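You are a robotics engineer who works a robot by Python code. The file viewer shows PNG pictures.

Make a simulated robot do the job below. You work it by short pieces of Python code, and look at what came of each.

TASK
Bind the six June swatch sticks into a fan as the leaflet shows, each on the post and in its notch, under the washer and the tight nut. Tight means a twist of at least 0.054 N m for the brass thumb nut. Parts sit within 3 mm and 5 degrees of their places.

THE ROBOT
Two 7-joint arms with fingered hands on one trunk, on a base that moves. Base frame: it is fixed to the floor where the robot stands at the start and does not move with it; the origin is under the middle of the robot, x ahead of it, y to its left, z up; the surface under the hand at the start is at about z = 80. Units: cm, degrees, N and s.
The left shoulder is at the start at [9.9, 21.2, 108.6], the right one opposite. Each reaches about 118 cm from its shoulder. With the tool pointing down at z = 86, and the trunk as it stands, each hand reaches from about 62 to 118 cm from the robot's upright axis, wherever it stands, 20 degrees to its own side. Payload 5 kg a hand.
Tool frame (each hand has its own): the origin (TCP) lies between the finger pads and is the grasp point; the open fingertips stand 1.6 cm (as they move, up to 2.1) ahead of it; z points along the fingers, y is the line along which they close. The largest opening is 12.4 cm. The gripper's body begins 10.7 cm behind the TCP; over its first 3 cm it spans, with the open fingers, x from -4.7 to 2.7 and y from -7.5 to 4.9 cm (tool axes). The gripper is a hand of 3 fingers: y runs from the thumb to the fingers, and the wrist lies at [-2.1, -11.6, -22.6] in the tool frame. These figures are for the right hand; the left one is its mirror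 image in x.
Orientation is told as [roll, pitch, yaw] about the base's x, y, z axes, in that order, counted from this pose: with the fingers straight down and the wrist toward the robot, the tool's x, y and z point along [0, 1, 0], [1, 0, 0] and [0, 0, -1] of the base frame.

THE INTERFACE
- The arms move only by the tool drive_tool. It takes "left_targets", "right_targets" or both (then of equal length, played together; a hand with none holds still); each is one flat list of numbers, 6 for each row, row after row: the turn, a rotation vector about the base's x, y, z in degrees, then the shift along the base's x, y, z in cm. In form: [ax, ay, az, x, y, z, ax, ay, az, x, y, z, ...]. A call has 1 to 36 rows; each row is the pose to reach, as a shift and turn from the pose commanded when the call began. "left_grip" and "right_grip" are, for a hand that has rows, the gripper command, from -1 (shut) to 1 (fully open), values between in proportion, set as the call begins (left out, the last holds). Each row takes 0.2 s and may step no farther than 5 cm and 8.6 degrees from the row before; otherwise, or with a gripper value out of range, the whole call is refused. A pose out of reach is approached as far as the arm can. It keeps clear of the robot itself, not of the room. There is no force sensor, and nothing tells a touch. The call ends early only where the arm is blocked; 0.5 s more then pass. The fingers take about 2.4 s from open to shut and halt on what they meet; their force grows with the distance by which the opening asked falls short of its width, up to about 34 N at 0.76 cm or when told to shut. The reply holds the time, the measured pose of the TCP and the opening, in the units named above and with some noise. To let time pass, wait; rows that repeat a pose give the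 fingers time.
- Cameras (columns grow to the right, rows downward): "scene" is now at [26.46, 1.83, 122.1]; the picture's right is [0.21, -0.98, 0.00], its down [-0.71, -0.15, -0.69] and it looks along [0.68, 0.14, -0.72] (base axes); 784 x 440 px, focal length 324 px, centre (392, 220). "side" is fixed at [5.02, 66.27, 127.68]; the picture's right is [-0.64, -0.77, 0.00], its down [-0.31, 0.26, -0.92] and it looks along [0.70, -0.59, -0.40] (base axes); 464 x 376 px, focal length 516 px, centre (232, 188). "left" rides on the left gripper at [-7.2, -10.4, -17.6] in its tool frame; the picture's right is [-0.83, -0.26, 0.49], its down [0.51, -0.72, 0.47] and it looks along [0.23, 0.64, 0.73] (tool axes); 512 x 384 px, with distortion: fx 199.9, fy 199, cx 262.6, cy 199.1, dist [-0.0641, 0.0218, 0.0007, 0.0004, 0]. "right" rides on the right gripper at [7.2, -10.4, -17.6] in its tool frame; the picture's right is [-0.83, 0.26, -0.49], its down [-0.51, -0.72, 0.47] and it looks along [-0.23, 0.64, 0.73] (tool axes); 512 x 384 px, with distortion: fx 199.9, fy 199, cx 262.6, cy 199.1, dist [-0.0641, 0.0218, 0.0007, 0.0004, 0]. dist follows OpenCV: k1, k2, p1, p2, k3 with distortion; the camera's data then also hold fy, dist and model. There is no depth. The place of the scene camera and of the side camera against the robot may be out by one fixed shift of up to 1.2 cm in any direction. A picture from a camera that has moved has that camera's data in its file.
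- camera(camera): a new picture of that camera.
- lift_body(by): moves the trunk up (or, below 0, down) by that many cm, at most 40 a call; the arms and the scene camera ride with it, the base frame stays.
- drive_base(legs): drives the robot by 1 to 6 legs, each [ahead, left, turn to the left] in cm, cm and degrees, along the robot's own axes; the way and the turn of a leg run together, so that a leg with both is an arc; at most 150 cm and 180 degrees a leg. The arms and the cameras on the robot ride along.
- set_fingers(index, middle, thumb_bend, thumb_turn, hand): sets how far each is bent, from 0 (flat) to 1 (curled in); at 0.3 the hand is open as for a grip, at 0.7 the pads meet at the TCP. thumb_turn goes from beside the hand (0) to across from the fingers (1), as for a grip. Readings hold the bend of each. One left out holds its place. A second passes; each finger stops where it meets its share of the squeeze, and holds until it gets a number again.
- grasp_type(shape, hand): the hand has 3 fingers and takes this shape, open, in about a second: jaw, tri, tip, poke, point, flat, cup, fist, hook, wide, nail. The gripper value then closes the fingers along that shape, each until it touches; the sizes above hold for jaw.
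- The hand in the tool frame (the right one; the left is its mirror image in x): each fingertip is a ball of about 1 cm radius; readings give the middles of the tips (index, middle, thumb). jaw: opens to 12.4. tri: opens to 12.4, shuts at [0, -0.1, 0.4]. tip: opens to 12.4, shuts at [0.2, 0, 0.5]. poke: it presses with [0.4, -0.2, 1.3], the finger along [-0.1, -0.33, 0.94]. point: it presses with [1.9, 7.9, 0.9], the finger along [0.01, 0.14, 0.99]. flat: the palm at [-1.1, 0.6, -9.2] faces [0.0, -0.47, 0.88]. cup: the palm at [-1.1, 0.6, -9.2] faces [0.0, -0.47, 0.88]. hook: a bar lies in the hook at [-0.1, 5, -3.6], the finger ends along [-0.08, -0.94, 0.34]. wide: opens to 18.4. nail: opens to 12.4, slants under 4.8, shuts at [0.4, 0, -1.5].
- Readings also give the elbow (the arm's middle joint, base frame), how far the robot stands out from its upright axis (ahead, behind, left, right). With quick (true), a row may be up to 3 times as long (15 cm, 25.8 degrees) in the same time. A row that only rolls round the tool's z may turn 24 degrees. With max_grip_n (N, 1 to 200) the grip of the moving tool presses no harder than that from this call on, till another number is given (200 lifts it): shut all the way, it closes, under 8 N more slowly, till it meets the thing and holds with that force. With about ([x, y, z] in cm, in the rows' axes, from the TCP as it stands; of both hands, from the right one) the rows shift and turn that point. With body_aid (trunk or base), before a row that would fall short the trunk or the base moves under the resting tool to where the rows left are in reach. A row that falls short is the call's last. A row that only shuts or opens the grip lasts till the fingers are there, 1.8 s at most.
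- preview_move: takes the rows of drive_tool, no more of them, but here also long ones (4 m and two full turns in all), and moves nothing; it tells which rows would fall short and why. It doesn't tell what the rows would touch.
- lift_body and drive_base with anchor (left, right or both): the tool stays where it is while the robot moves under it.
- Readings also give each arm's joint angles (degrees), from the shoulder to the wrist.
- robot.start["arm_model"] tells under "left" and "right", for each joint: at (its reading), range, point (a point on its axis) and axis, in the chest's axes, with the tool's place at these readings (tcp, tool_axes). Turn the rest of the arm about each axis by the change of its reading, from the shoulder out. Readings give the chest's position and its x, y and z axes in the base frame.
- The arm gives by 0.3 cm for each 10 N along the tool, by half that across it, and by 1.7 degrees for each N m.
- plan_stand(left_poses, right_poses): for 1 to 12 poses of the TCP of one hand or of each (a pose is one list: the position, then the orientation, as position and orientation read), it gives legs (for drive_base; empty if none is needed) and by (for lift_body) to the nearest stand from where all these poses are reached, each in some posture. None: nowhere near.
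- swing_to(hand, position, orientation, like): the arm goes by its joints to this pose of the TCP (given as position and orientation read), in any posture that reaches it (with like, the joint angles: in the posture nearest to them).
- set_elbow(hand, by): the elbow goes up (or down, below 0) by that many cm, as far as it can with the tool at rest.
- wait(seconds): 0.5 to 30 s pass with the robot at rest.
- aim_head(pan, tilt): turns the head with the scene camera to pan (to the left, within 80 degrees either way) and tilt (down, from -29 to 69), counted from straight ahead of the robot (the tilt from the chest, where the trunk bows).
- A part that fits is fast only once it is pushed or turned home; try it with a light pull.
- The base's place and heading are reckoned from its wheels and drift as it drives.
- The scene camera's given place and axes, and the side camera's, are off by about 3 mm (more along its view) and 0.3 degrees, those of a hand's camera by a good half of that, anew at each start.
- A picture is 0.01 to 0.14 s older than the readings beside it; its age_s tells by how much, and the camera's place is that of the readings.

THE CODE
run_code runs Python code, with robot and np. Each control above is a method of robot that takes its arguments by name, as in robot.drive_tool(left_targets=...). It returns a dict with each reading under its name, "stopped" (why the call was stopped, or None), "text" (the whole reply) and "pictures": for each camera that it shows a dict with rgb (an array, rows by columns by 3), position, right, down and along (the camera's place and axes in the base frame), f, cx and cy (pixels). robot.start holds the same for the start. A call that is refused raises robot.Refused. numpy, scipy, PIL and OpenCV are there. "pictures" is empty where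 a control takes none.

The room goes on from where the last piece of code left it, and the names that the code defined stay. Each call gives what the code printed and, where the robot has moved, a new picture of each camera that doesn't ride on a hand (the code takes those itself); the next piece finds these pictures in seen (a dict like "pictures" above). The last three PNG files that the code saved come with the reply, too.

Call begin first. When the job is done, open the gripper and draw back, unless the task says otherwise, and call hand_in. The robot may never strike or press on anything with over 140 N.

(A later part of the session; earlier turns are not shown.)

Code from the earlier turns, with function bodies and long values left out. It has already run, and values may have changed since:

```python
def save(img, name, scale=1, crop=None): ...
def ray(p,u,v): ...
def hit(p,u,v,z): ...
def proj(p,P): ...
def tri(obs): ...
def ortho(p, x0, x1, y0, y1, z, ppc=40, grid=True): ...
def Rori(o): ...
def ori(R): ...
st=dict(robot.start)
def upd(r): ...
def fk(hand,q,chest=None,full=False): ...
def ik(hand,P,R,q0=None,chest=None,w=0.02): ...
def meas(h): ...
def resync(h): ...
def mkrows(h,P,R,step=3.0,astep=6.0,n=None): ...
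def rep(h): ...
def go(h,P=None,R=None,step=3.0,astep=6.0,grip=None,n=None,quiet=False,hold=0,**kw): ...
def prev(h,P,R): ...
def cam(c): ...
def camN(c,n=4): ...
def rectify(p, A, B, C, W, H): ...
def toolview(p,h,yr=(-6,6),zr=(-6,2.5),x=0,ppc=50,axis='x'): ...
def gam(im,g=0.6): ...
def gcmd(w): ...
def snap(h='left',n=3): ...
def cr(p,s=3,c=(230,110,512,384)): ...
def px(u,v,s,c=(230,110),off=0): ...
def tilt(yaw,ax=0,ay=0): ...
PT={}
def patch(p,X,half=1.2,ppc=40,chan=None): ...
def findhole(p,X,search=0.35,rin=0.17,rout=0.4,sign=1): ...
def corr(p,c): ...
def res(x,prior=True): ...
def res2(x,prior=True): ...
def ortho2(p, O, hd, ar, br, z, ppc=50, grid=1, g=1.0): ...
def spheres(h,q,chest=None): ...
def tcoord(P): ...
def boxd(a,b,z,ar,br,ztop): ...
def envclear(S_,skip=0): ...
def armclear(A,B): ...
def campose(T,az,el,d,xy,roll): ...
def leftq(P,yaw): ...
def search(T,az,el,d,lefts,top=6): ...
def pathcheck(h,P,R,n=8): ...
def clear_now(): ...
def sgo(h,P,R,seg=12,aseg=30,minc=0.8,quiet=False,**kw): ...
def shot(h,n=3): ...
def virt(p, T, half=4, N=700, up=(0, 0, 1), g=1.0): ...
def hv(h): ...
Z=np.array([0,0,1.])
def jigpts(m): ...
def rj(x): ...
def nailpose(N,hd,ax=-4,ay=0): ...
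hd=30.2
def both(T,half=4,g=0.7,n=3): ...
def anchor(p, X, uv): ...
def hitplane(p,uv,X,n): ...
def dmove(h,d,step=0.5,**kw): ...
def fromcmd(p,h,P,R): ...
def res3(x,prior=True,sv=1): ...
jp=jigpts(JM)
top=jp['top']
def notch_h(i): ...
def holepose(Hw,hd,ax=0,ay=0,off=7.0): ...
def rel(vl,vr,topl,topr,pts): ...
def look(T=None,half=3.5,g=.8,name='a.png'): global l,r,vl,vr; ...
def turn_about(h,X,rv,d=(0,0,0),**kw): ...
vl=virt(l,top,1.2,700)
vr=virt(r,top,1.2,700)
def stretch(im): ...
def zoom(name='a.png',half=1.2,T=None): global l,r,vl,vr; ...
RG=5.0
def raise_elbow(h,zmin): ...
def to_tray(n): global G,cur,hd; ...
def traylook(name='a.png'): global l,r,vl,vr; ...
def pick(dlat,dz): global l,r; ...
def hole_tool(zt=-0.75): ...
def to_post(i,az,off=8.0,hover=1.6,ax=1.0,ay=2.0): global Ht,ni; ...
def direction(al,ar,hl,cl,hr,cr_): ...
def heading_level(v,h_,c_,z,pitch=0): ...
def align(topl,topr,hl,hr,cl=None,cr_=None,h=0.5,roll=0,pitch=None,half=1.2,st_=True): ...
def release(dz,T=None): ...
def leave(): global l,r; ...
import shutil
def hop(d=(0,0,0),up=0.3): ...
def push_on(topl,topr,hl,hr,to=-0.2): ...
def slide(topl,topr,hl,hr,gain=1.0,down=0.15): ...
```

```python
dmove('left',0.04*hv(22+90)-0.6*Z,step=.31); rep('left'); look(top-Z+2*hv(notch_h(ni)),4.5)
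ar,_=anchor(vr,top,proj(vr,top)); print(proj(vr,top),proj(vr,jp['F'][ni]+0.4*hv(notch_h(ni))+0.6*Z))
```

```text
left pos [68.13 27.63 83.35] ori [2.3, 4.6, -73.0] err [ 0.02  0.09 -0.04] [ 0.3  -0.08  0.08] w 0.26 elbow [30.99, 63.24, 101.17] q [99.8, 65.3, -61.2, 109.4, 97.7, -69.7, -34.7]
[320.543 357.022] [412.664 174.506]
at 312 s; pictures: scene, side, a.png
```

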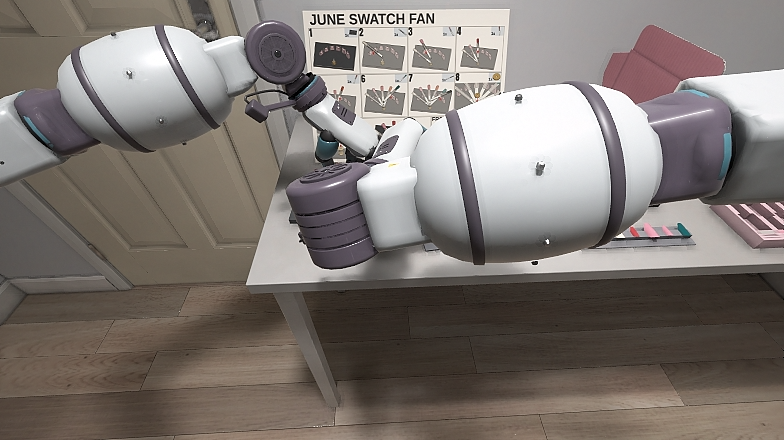

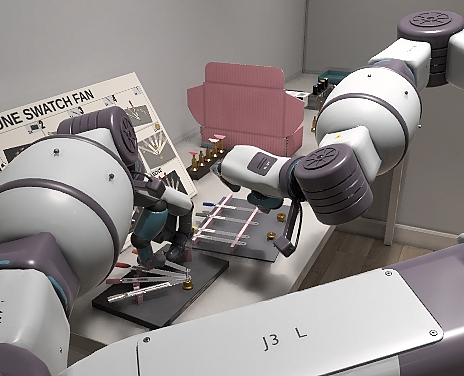

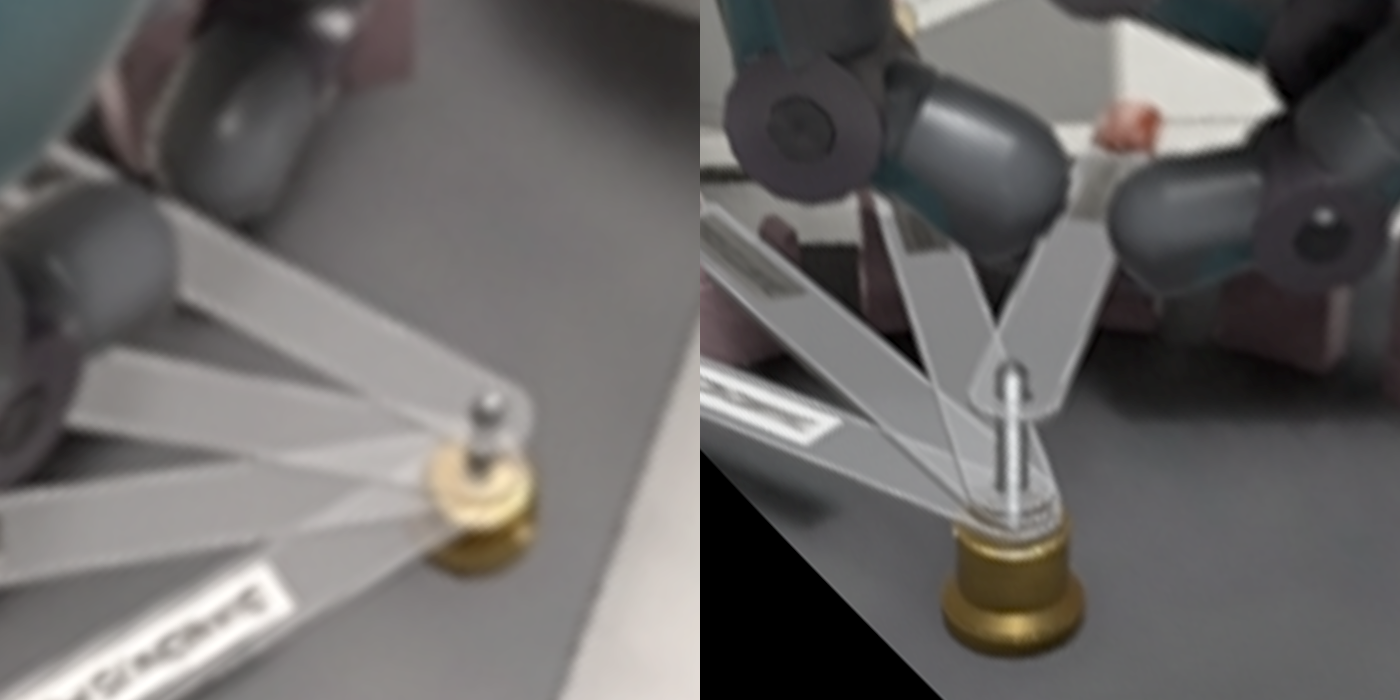

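```python
ims=[]
for k in range(2):
    dmove('left',-0.3*Z,step=.31); rep('left'); ims.append(virt(shot('right'),top-Z+2*hv(notch_h(ni)),4.5,700,g=.7)['rgb'])
save(np.hstack(ims),'a.png')
```

```text
left pos [68.16 27.76 83.06] ori [2.3, 4.6, -72.9] err [ 0.05  0.22 -0.03] [ 0.3  -0.08  0.18] w 0.26 elbow [31.12, 63.19, 101.14] q [99.6, 65.3, -61.2, 109.4, 97.5, -69.5, -34.8]
left pos [68.18 27.62 82.77] ori [2.3, 4.5, -72.9] err [ 0.07  0.08 -0.02] [ 0.2  -0.11  0.18] w 0.3 elbow [30.71, 63.41, 101.1] q [99.4, 65.3, -61.3, 109.4, 97.4, -69.3, -34.9]
at 313 s; pictures: scene, side, a.png
```

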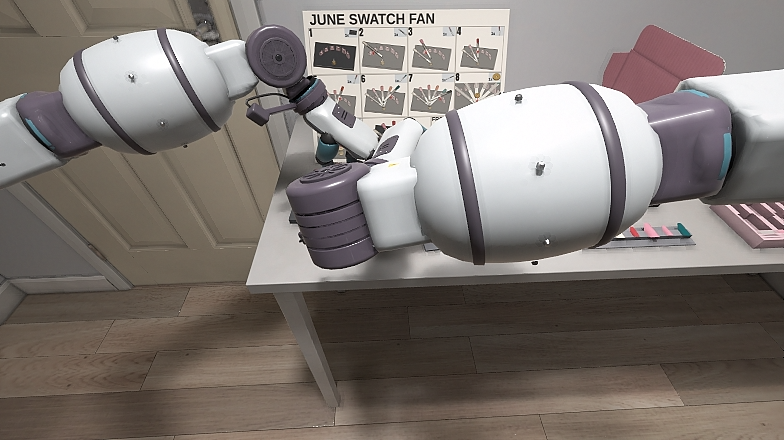

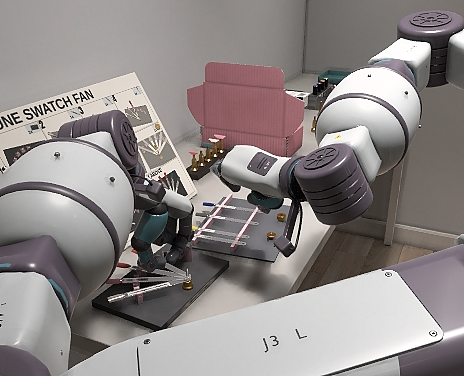

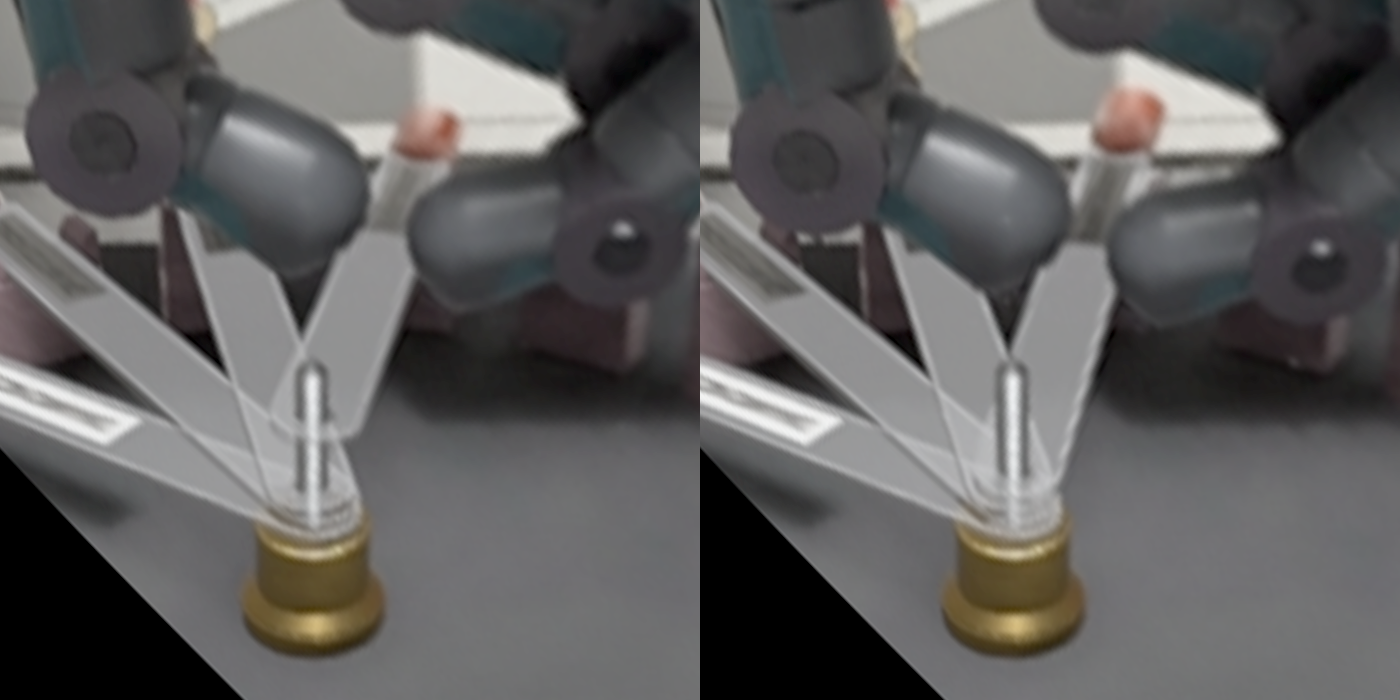

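```python
release(0.0); leave(); shutil.copy('a.png','c.png'); to_tray('teal')
```

```text
left pos [68.18 27.61 82.76] ori [2.3, 4.5, -72.9] err [ 0.07  0.07 -0.03] [ 0.2  -0.11  0.18] w 0.3 elbow [30.71, 63.41, 101.1] q [99.4, 65.3, -61.3, 109.4, 97.4, -69.3, -34.9]
1.15 [[-0.51, 1.58, -1.48], [1.27, -0.45, -5.91], [-0.33, -1.58, -1.62]]
left pos [71.43 14.47 82.19] ori [-0.2, -1.7, -56.9] err [0.08 0.03 0.03] [-0.28  0.06 -0.01] w 1.26 elbow [37.36, 58.59, 97.59] q [100.0, 55.1, -63.8, 112.4, 81.2, -61.1, -4.5]
right pos [78.07  1.28 93.04] ori [-65.9, -37.9, 51.3] err [ 0.01 -0.17  0.2 ] [ 0.03 -0.14 -0.08] w 1.48 elbow [54.53, -37.69, 116.5] q [137.7, 23.5, -122.4, 122.9, -9.9, -96.4, 72.1]
clear [2.7 3.5 4.5]
left hole [ 0.272 -0.108  0.   ] 34.495636 w 1.26 [[-0.57, 1.58, -1.48], [1.31, -0.38, -5.62], [-0.35, -1.73, -1.76]]
at 330 s; pictures: scene, side, b.png, c.png, a.png
```

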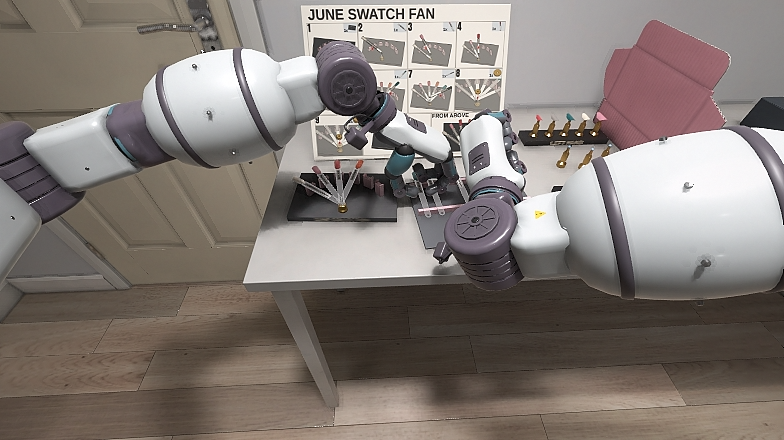

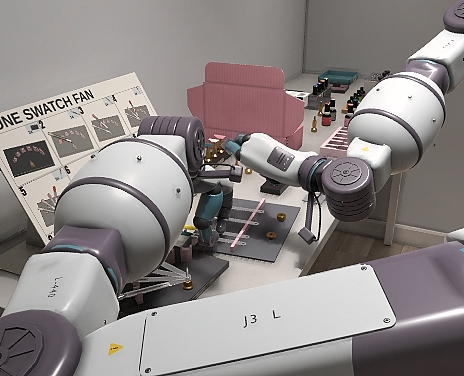

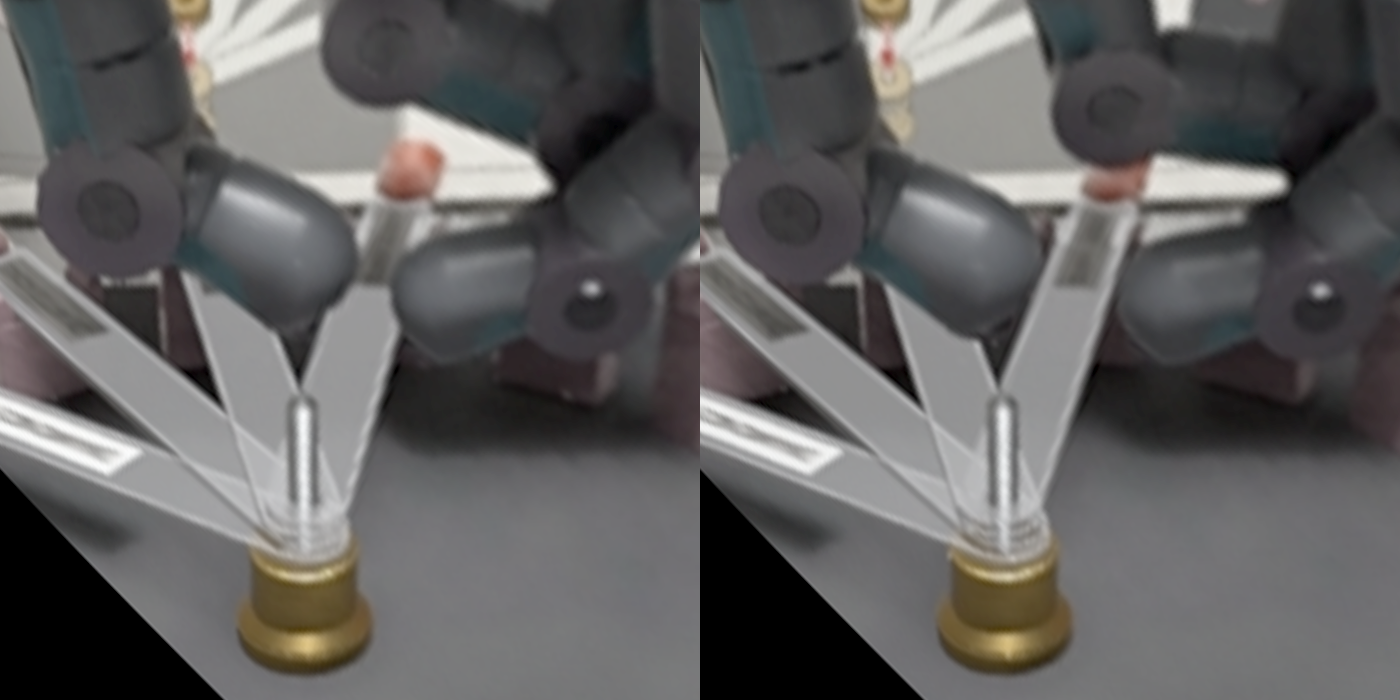

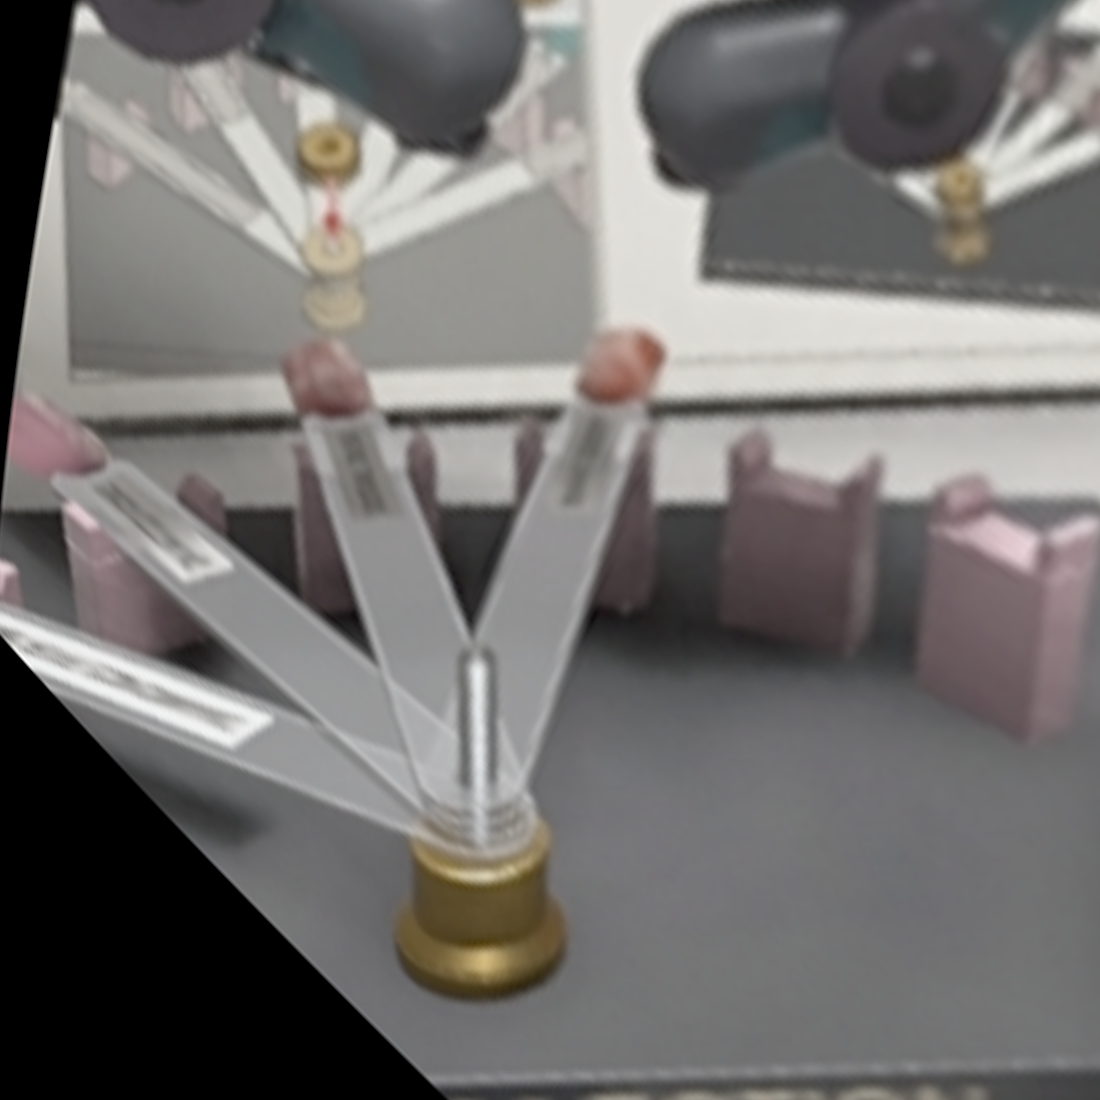

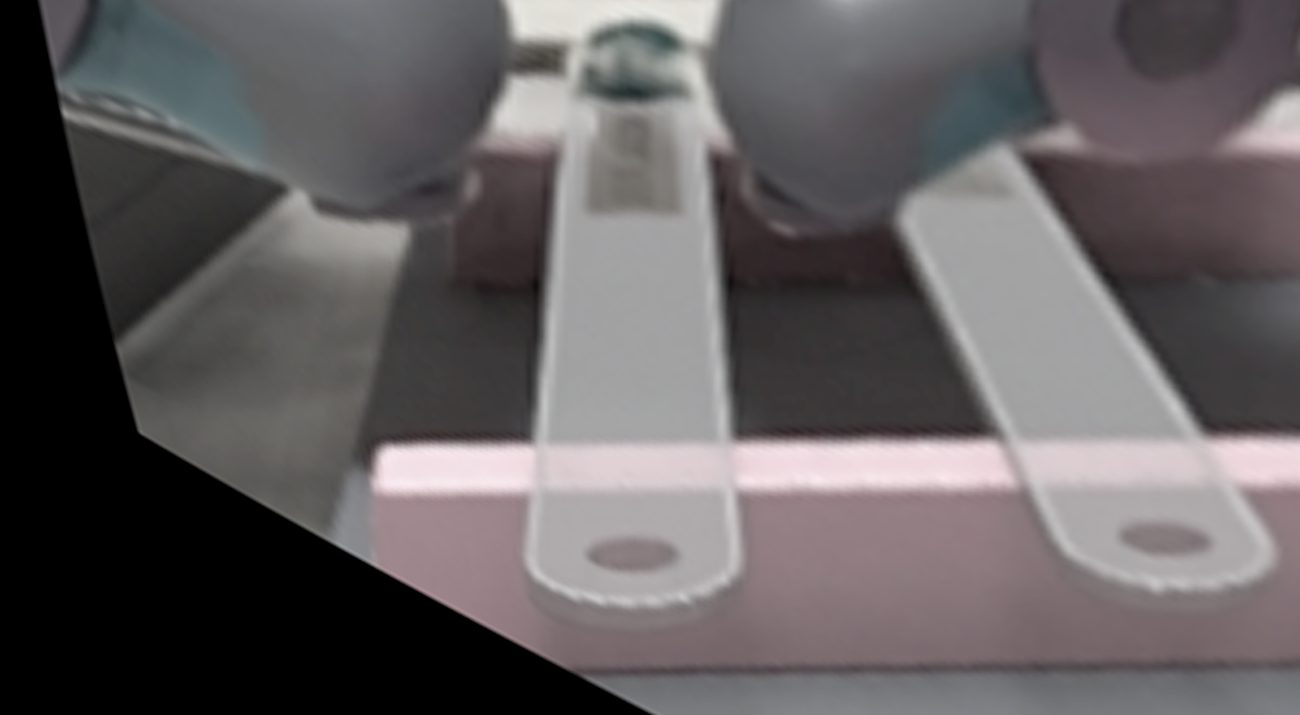

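```python
pick(-0.16,-0.6)
```

```text
left pos [71.51 14.51 81.45] ori [-0.2, -1.7, -56.9] err [ 0.08  0.21 -0.11] [-0.28  0.06 -0.01] w 1.26 elbow [37.61, 58.68, 97.68] q [100.5, 55.3, -64.9, 112.2, 81.3, -60.2, -4.7]
0.0 [[-0.57, 0.62, -1.35], [1.21, -0.43, -6.73], [-0.33, -1.02, -1.77]]
0.0
at 335 s; pictures: scene, side, a.png, b.png
```

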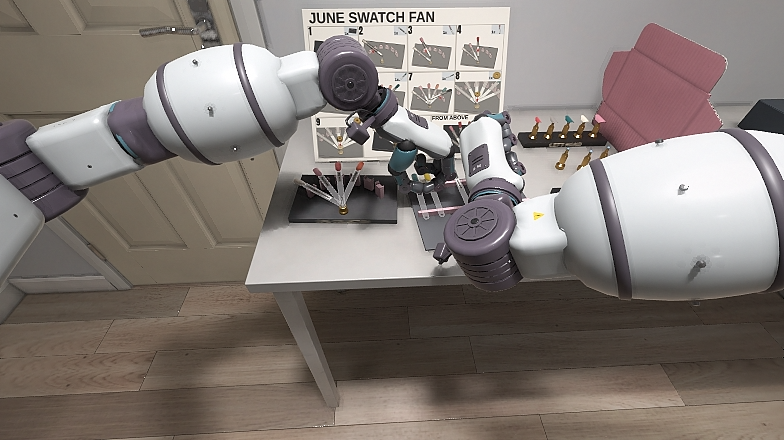

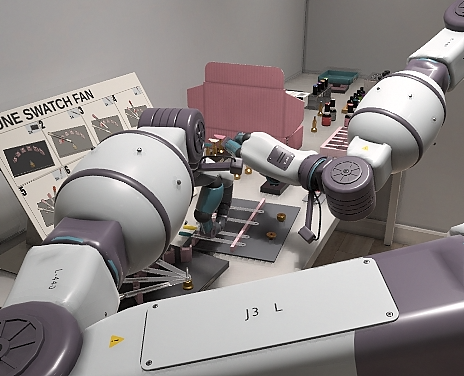

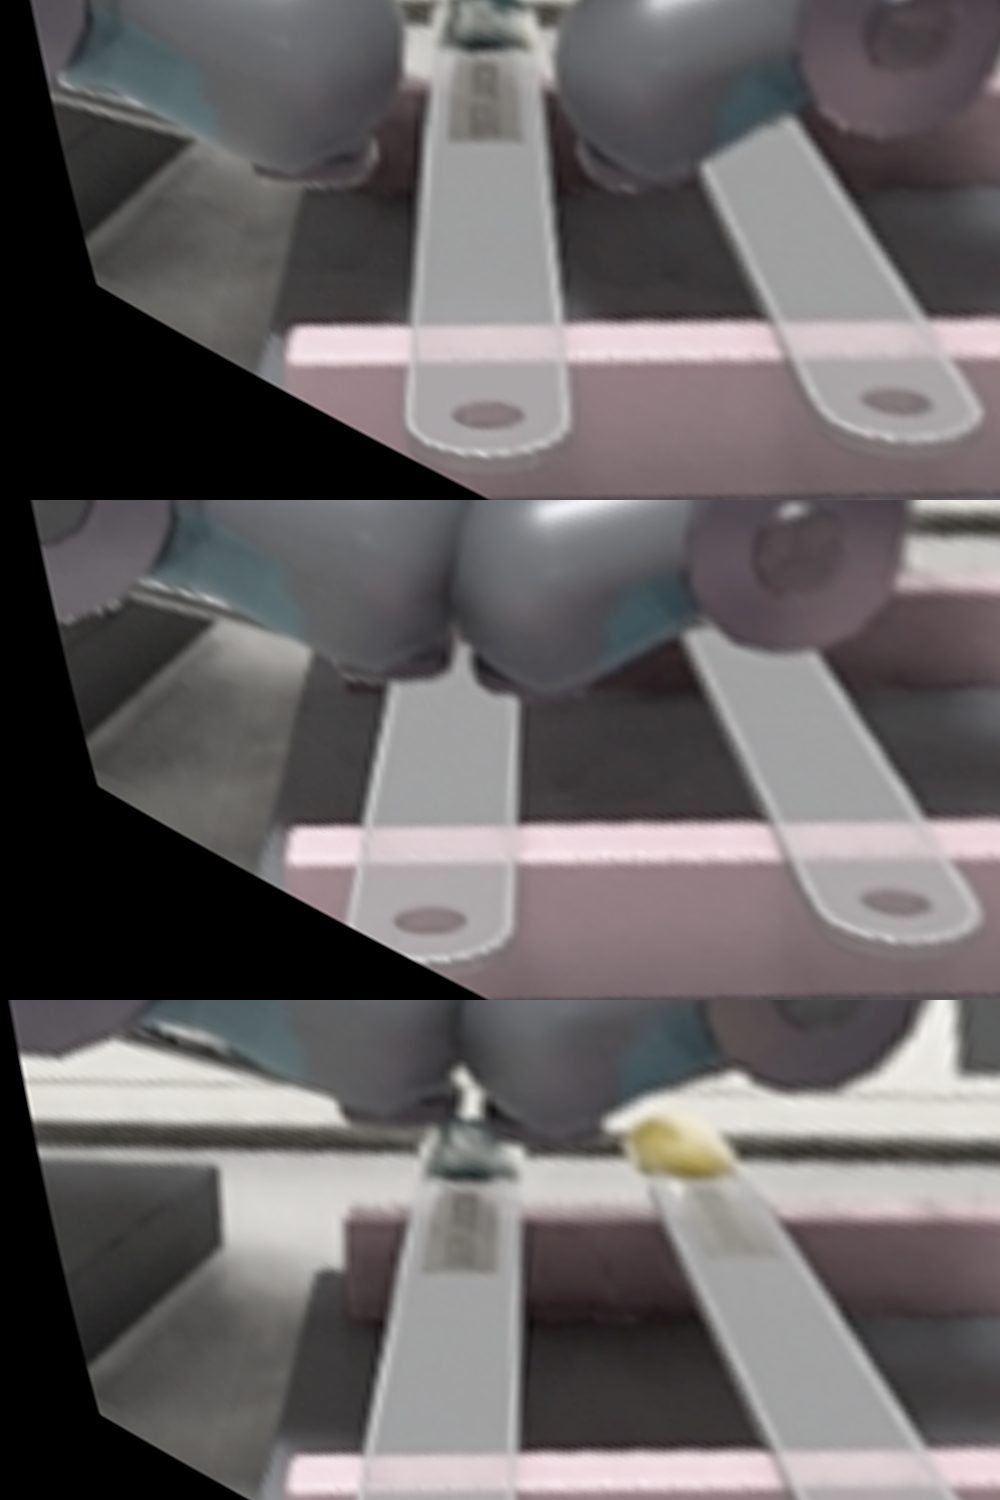

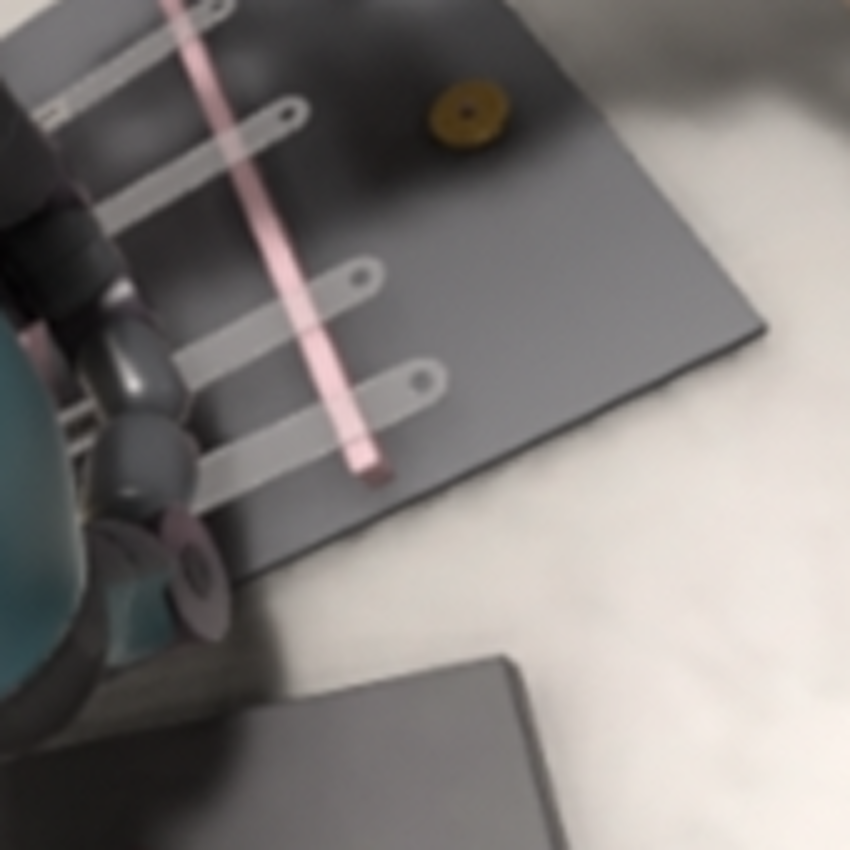

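```python
go('left',grip=gcmd(1.1),hold=3,quiet=True)
PT['teal']=PT['teal']+0.36*hv(hd+90); G=PT['teal']+RG*hv(hd)
dmove('left',0.36*hv(hd+90)+0.15*hv(hd)); dmove('left',-1.5*Z,step=.4); rep('left'); traylook(); print(st['chest position'])
```

```text
left pos [71.45 14.81 81.74] ori [0.0, -1.7, -57.0] err [0.07 0.12 0.08] [-0.17 -0.11 -0.1 ] w 1.1 elbow [37.04, 59.0, 97.61] q [100.1, 55.7, -64.2, 112.4, 81.6, -60.5, -5.0]
left hole [-0.053 -0.004  0.   ] 36.139313 w 1.1 [[-0.54, 1.56, -1.4], [1.31, -0.44, -5.61], [-0.25, -1.63, -1.64]]
[8.09, -0.0, 110.28]
at 338 s; pictures: scene, side, a.png
```

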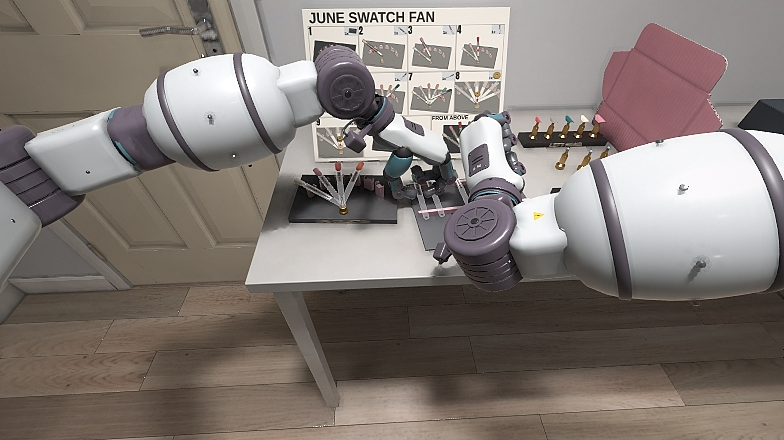

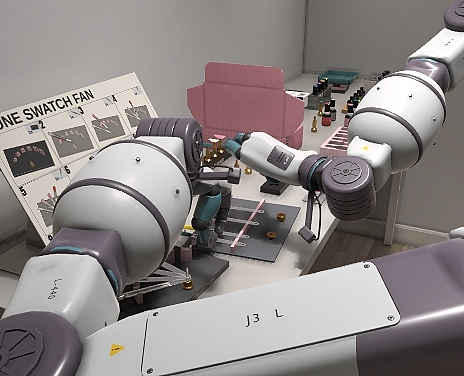

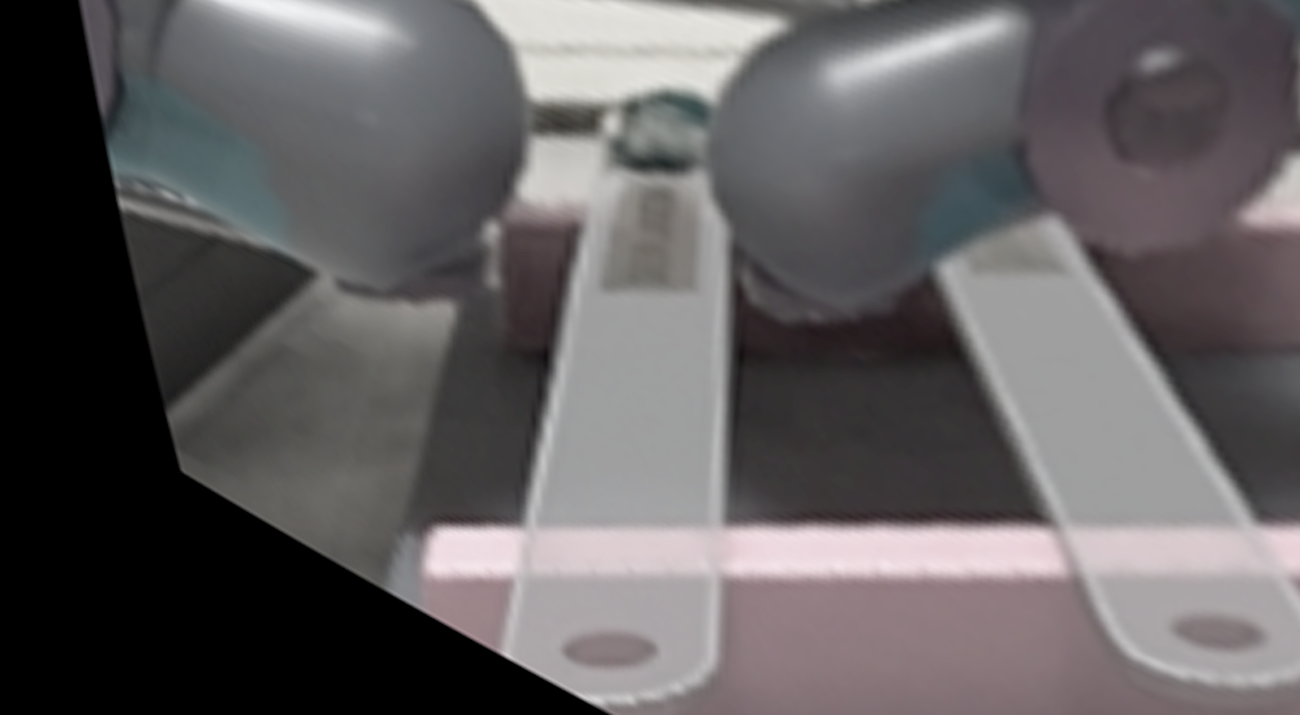

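```python
dmove('left',-0.2*hv(hd+90)); dmove('left',-0.55*Z,step=.3); rep('left'); traylook(); print(st['chest position'])
```

```text
left pos [71.46 14.52 81.13] ori [0.0, -1.8, -57.0] err [-0.02  0.    0.02] [-0.25 -0.16 -0.1 ] w 1.14 elbow [37.44, 59.16, 97.56] q [99.7, 55.4, -64.4, 112.4, 80.9, -60.1, -4.8]
left hole [-0.078 -0.148  0.   ] 34.444542 w 1.14 [[-0.54, 1.52, -1.49], [1.31, -0.44, -5.61], [-0.25, -1.63, -1.64]]
[8.07, -0.0, 110.29]
at 339 s; pictures: scene, side, a.png
```

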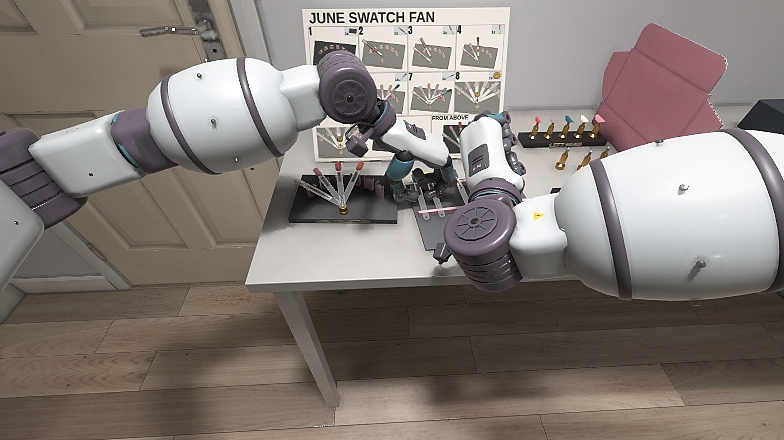

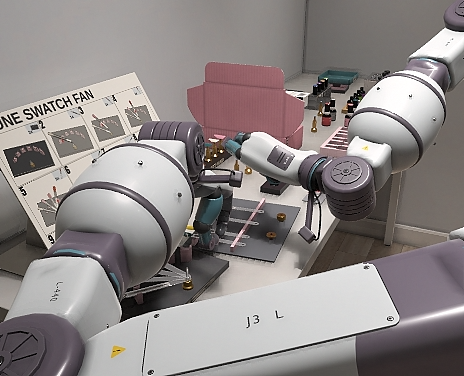

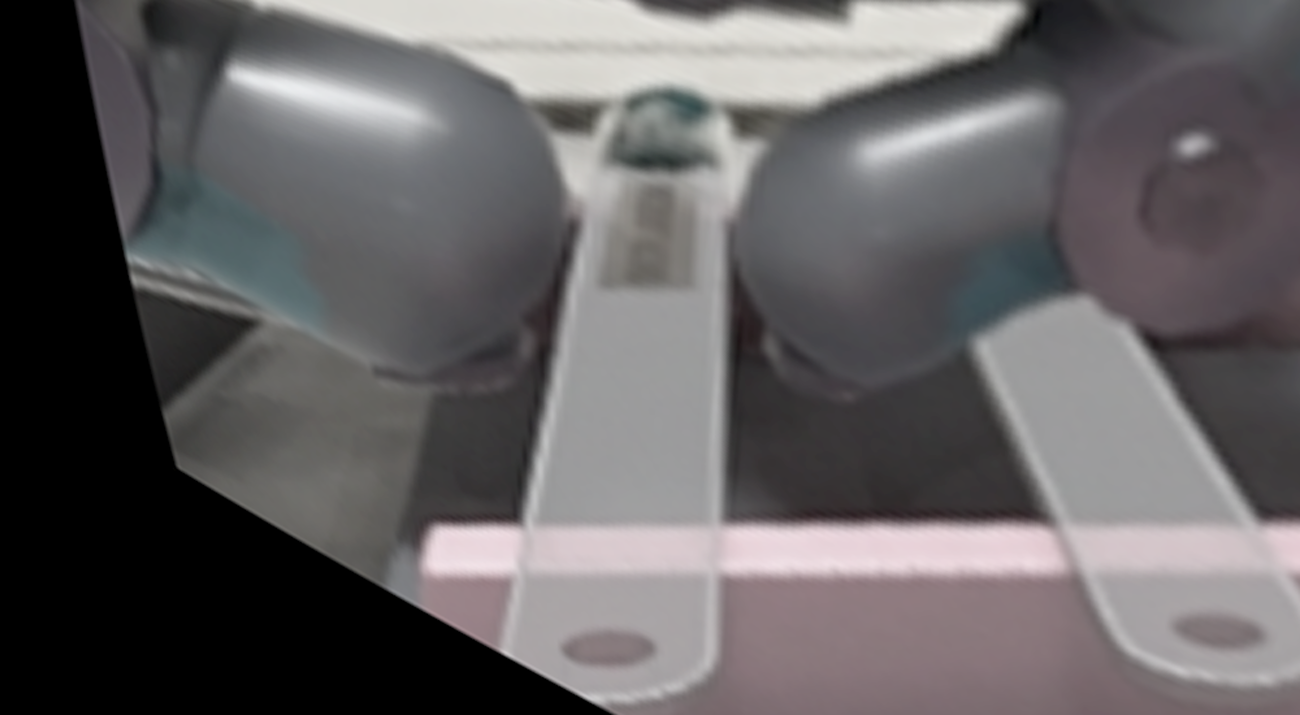

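```python
pick(0,0)
```

```text
left pos [71.46 14.54 81.14] ori [-0.1, -1.7, -56.9] err [-0.02  0.02  0.03] [-0.22 -0.03 -0.  ] w 1.13 elbow [37.44, 59.16, 97.56] q [99.7, 55.4, -64.3, 112.4, 80.9, -60.1, -4.8]
0.28 [[-0.57, 1.02, -1.45], [1.19, -0.23, -6.7], [-0.37, -1.34, -1.67]]
0.27
at 343 s; pictures: scene, side, a.png, b.png
```

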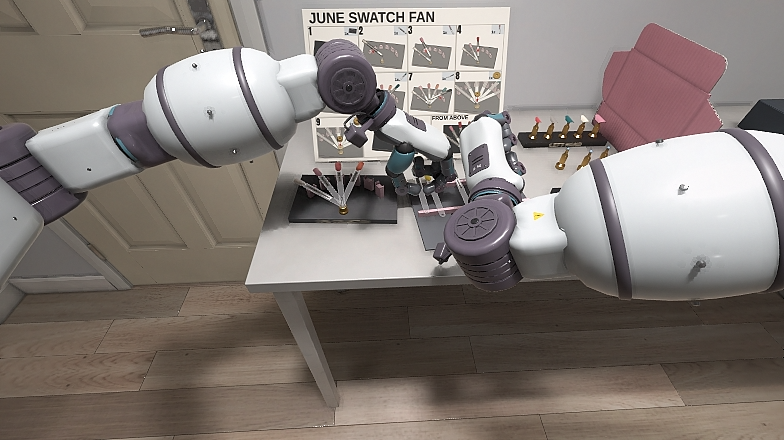

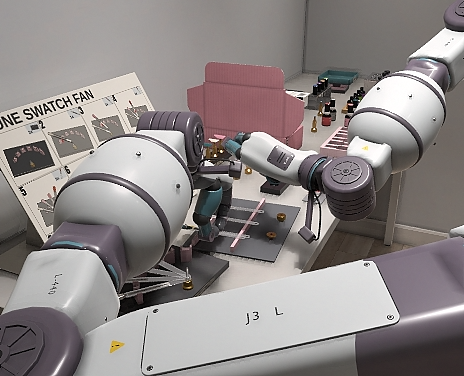

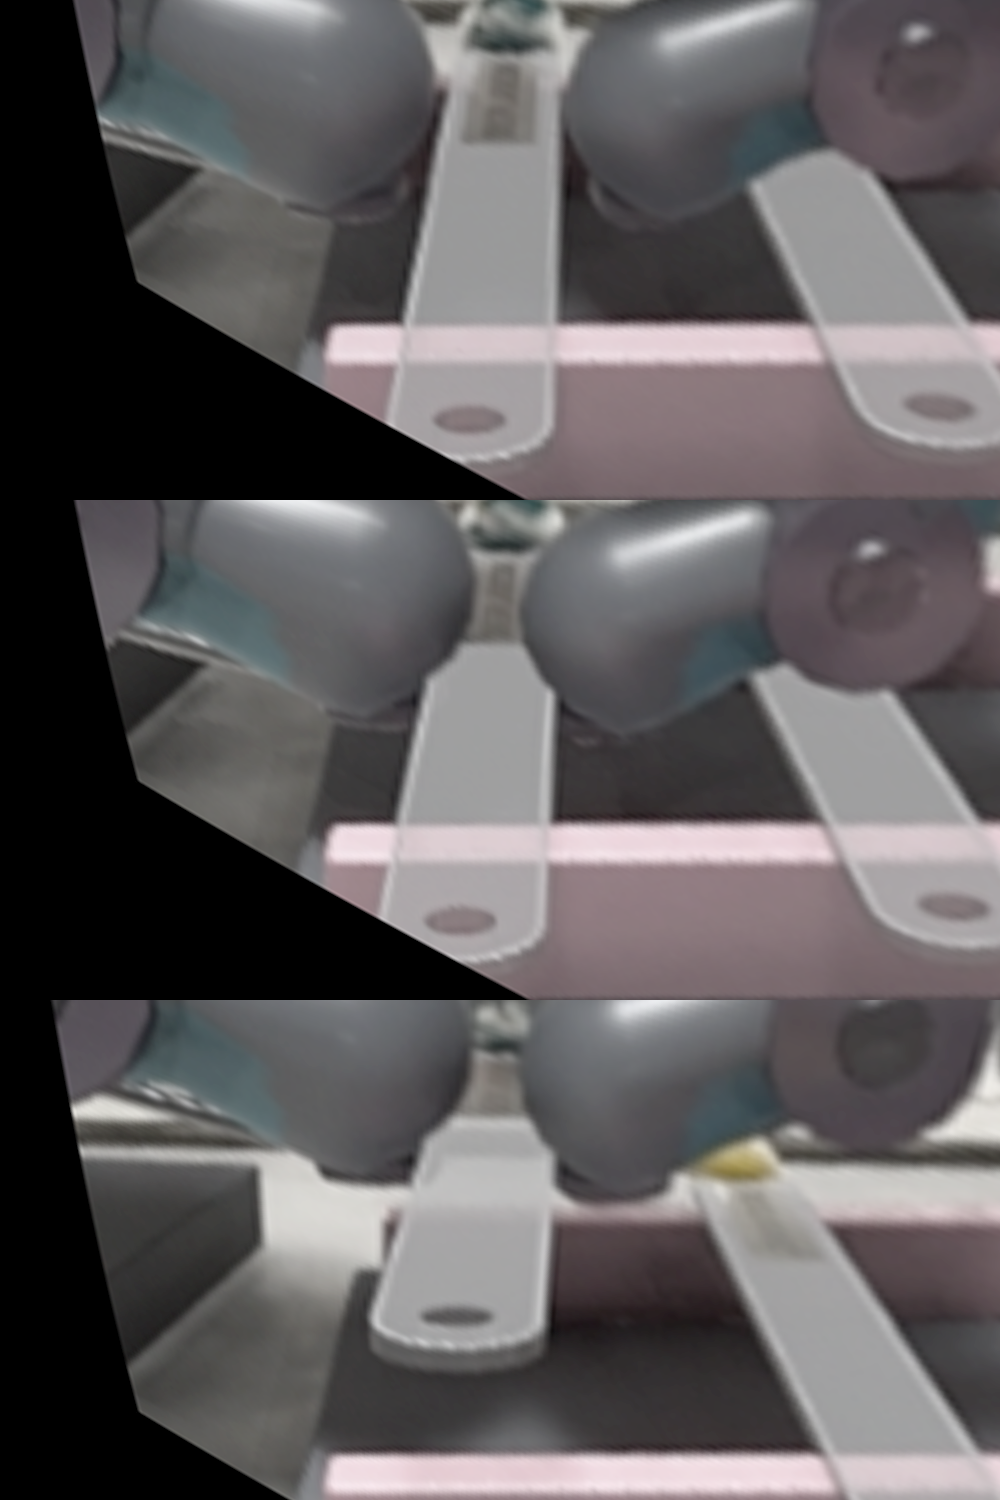

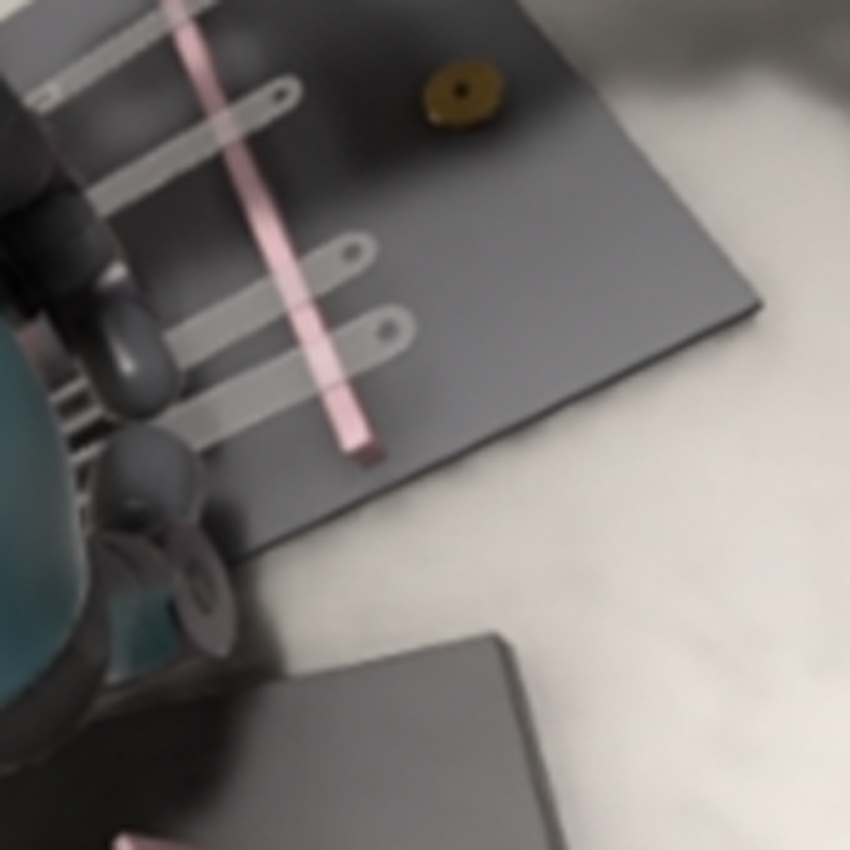

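```python
to_post(4,28,off=5,hover=1.0,ax=3,ay=2.5); print(st['chest position'])
```

```text
hole tool [-5.553 -0.443 -0.743] [307.03  215.715] 34.402733
left pos [68.13 26.08 85.52] ori [2.5, 3.2, -96.3] err [-0.04  0.19  0.05] [ 0.2  -0.02  0.11] w 0.21 elbow [34.95, 60.89, 99.84] q [101.6, 59.9, -58.9, 103.8, 107.3, -81.2, -56.8]
right pos [69.2  11.31 91.49] ori [-41.7, -29.1, 29.7] err [ 0.05 -0.14  0.06] [-0.21 -0.11  0.11] w 1.48 elbow [56.75, -27.51, 114.69] q [133.5, 11.6, -106.8, 122.1, 18.5, -107.4, 76.0]
clear [6.2 7.7 2.9]
[8.13, -0.05, 110.45]
at 353 s; pictures: scene, side, a.png
```

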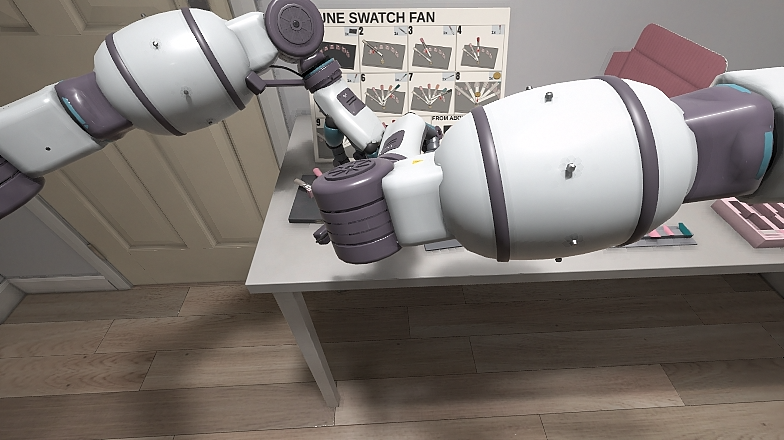

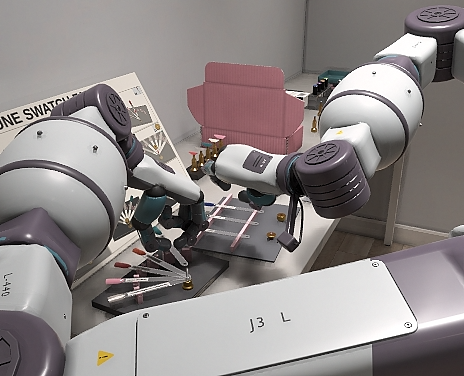

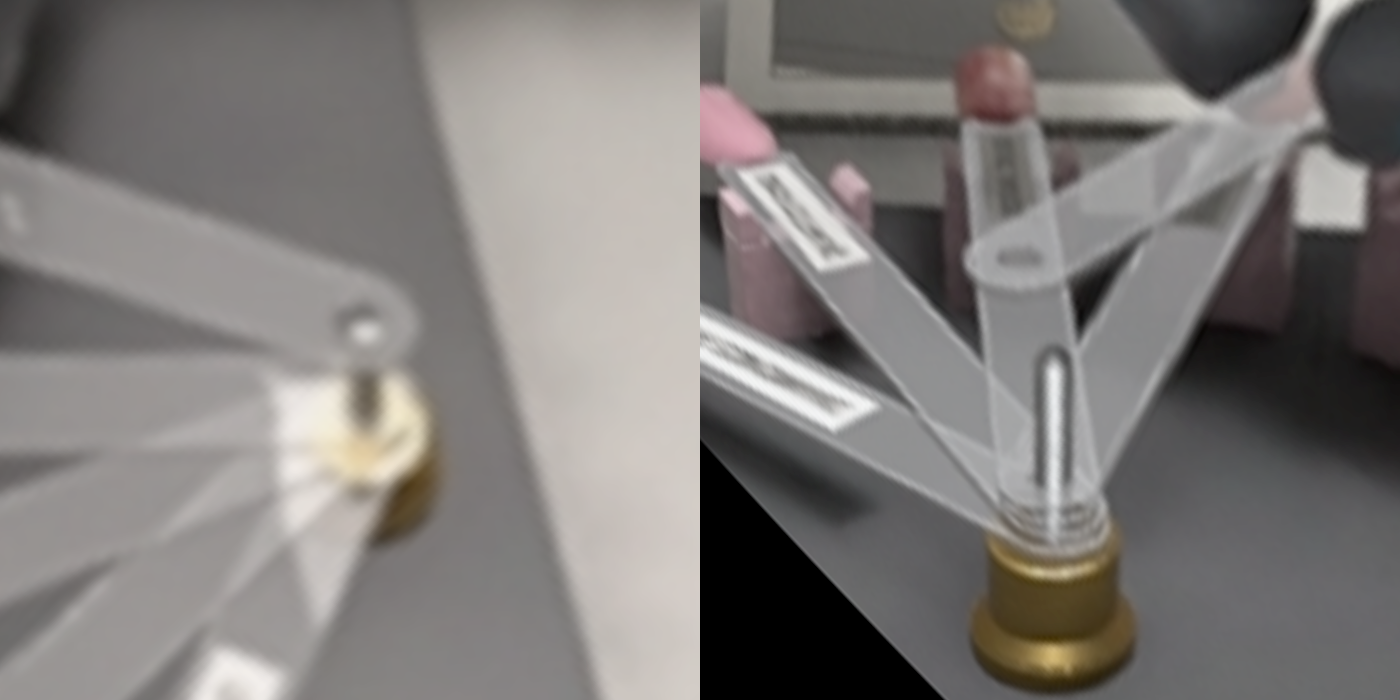

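```python
print(direction(vl,vr,(360,322),(0,198),(320,257),(500,153)))
align((365,331),(354,350),(360,322),(320,257),(0,198),(500,153),h=0.4,pitch=2.0); print(st['chest position'])
```

```text
heading -11.170177331863858 want -11.471846367982678 pitch 1.8803754427495973
(np.float64(-11.170177331863858), np.float64(1.8803754427495973))
rel [-0.001  0.393  0.938] [array([-0.7 , -1.23]), array([-1.21,  0.64])]
pitch 4.350857851029766 headings -9.857091466822698 -15.23559684109206 want -11.471846367982678
left pos [68.01 25.68 84.64] ori [0.5, 3.3, -95.5] err [-0.16  0.08 -0.06] [ 0.04 -0.35 -0.06] w 0.21 elbow [35.15, 60.93, 100.12] q [102.0, 59.3, -60.5, 102.9, 107.6, -81.2, -55.5]
[8.12, -0.07, 110.45]
at 354 s; pictures: scene, side, a.png
```

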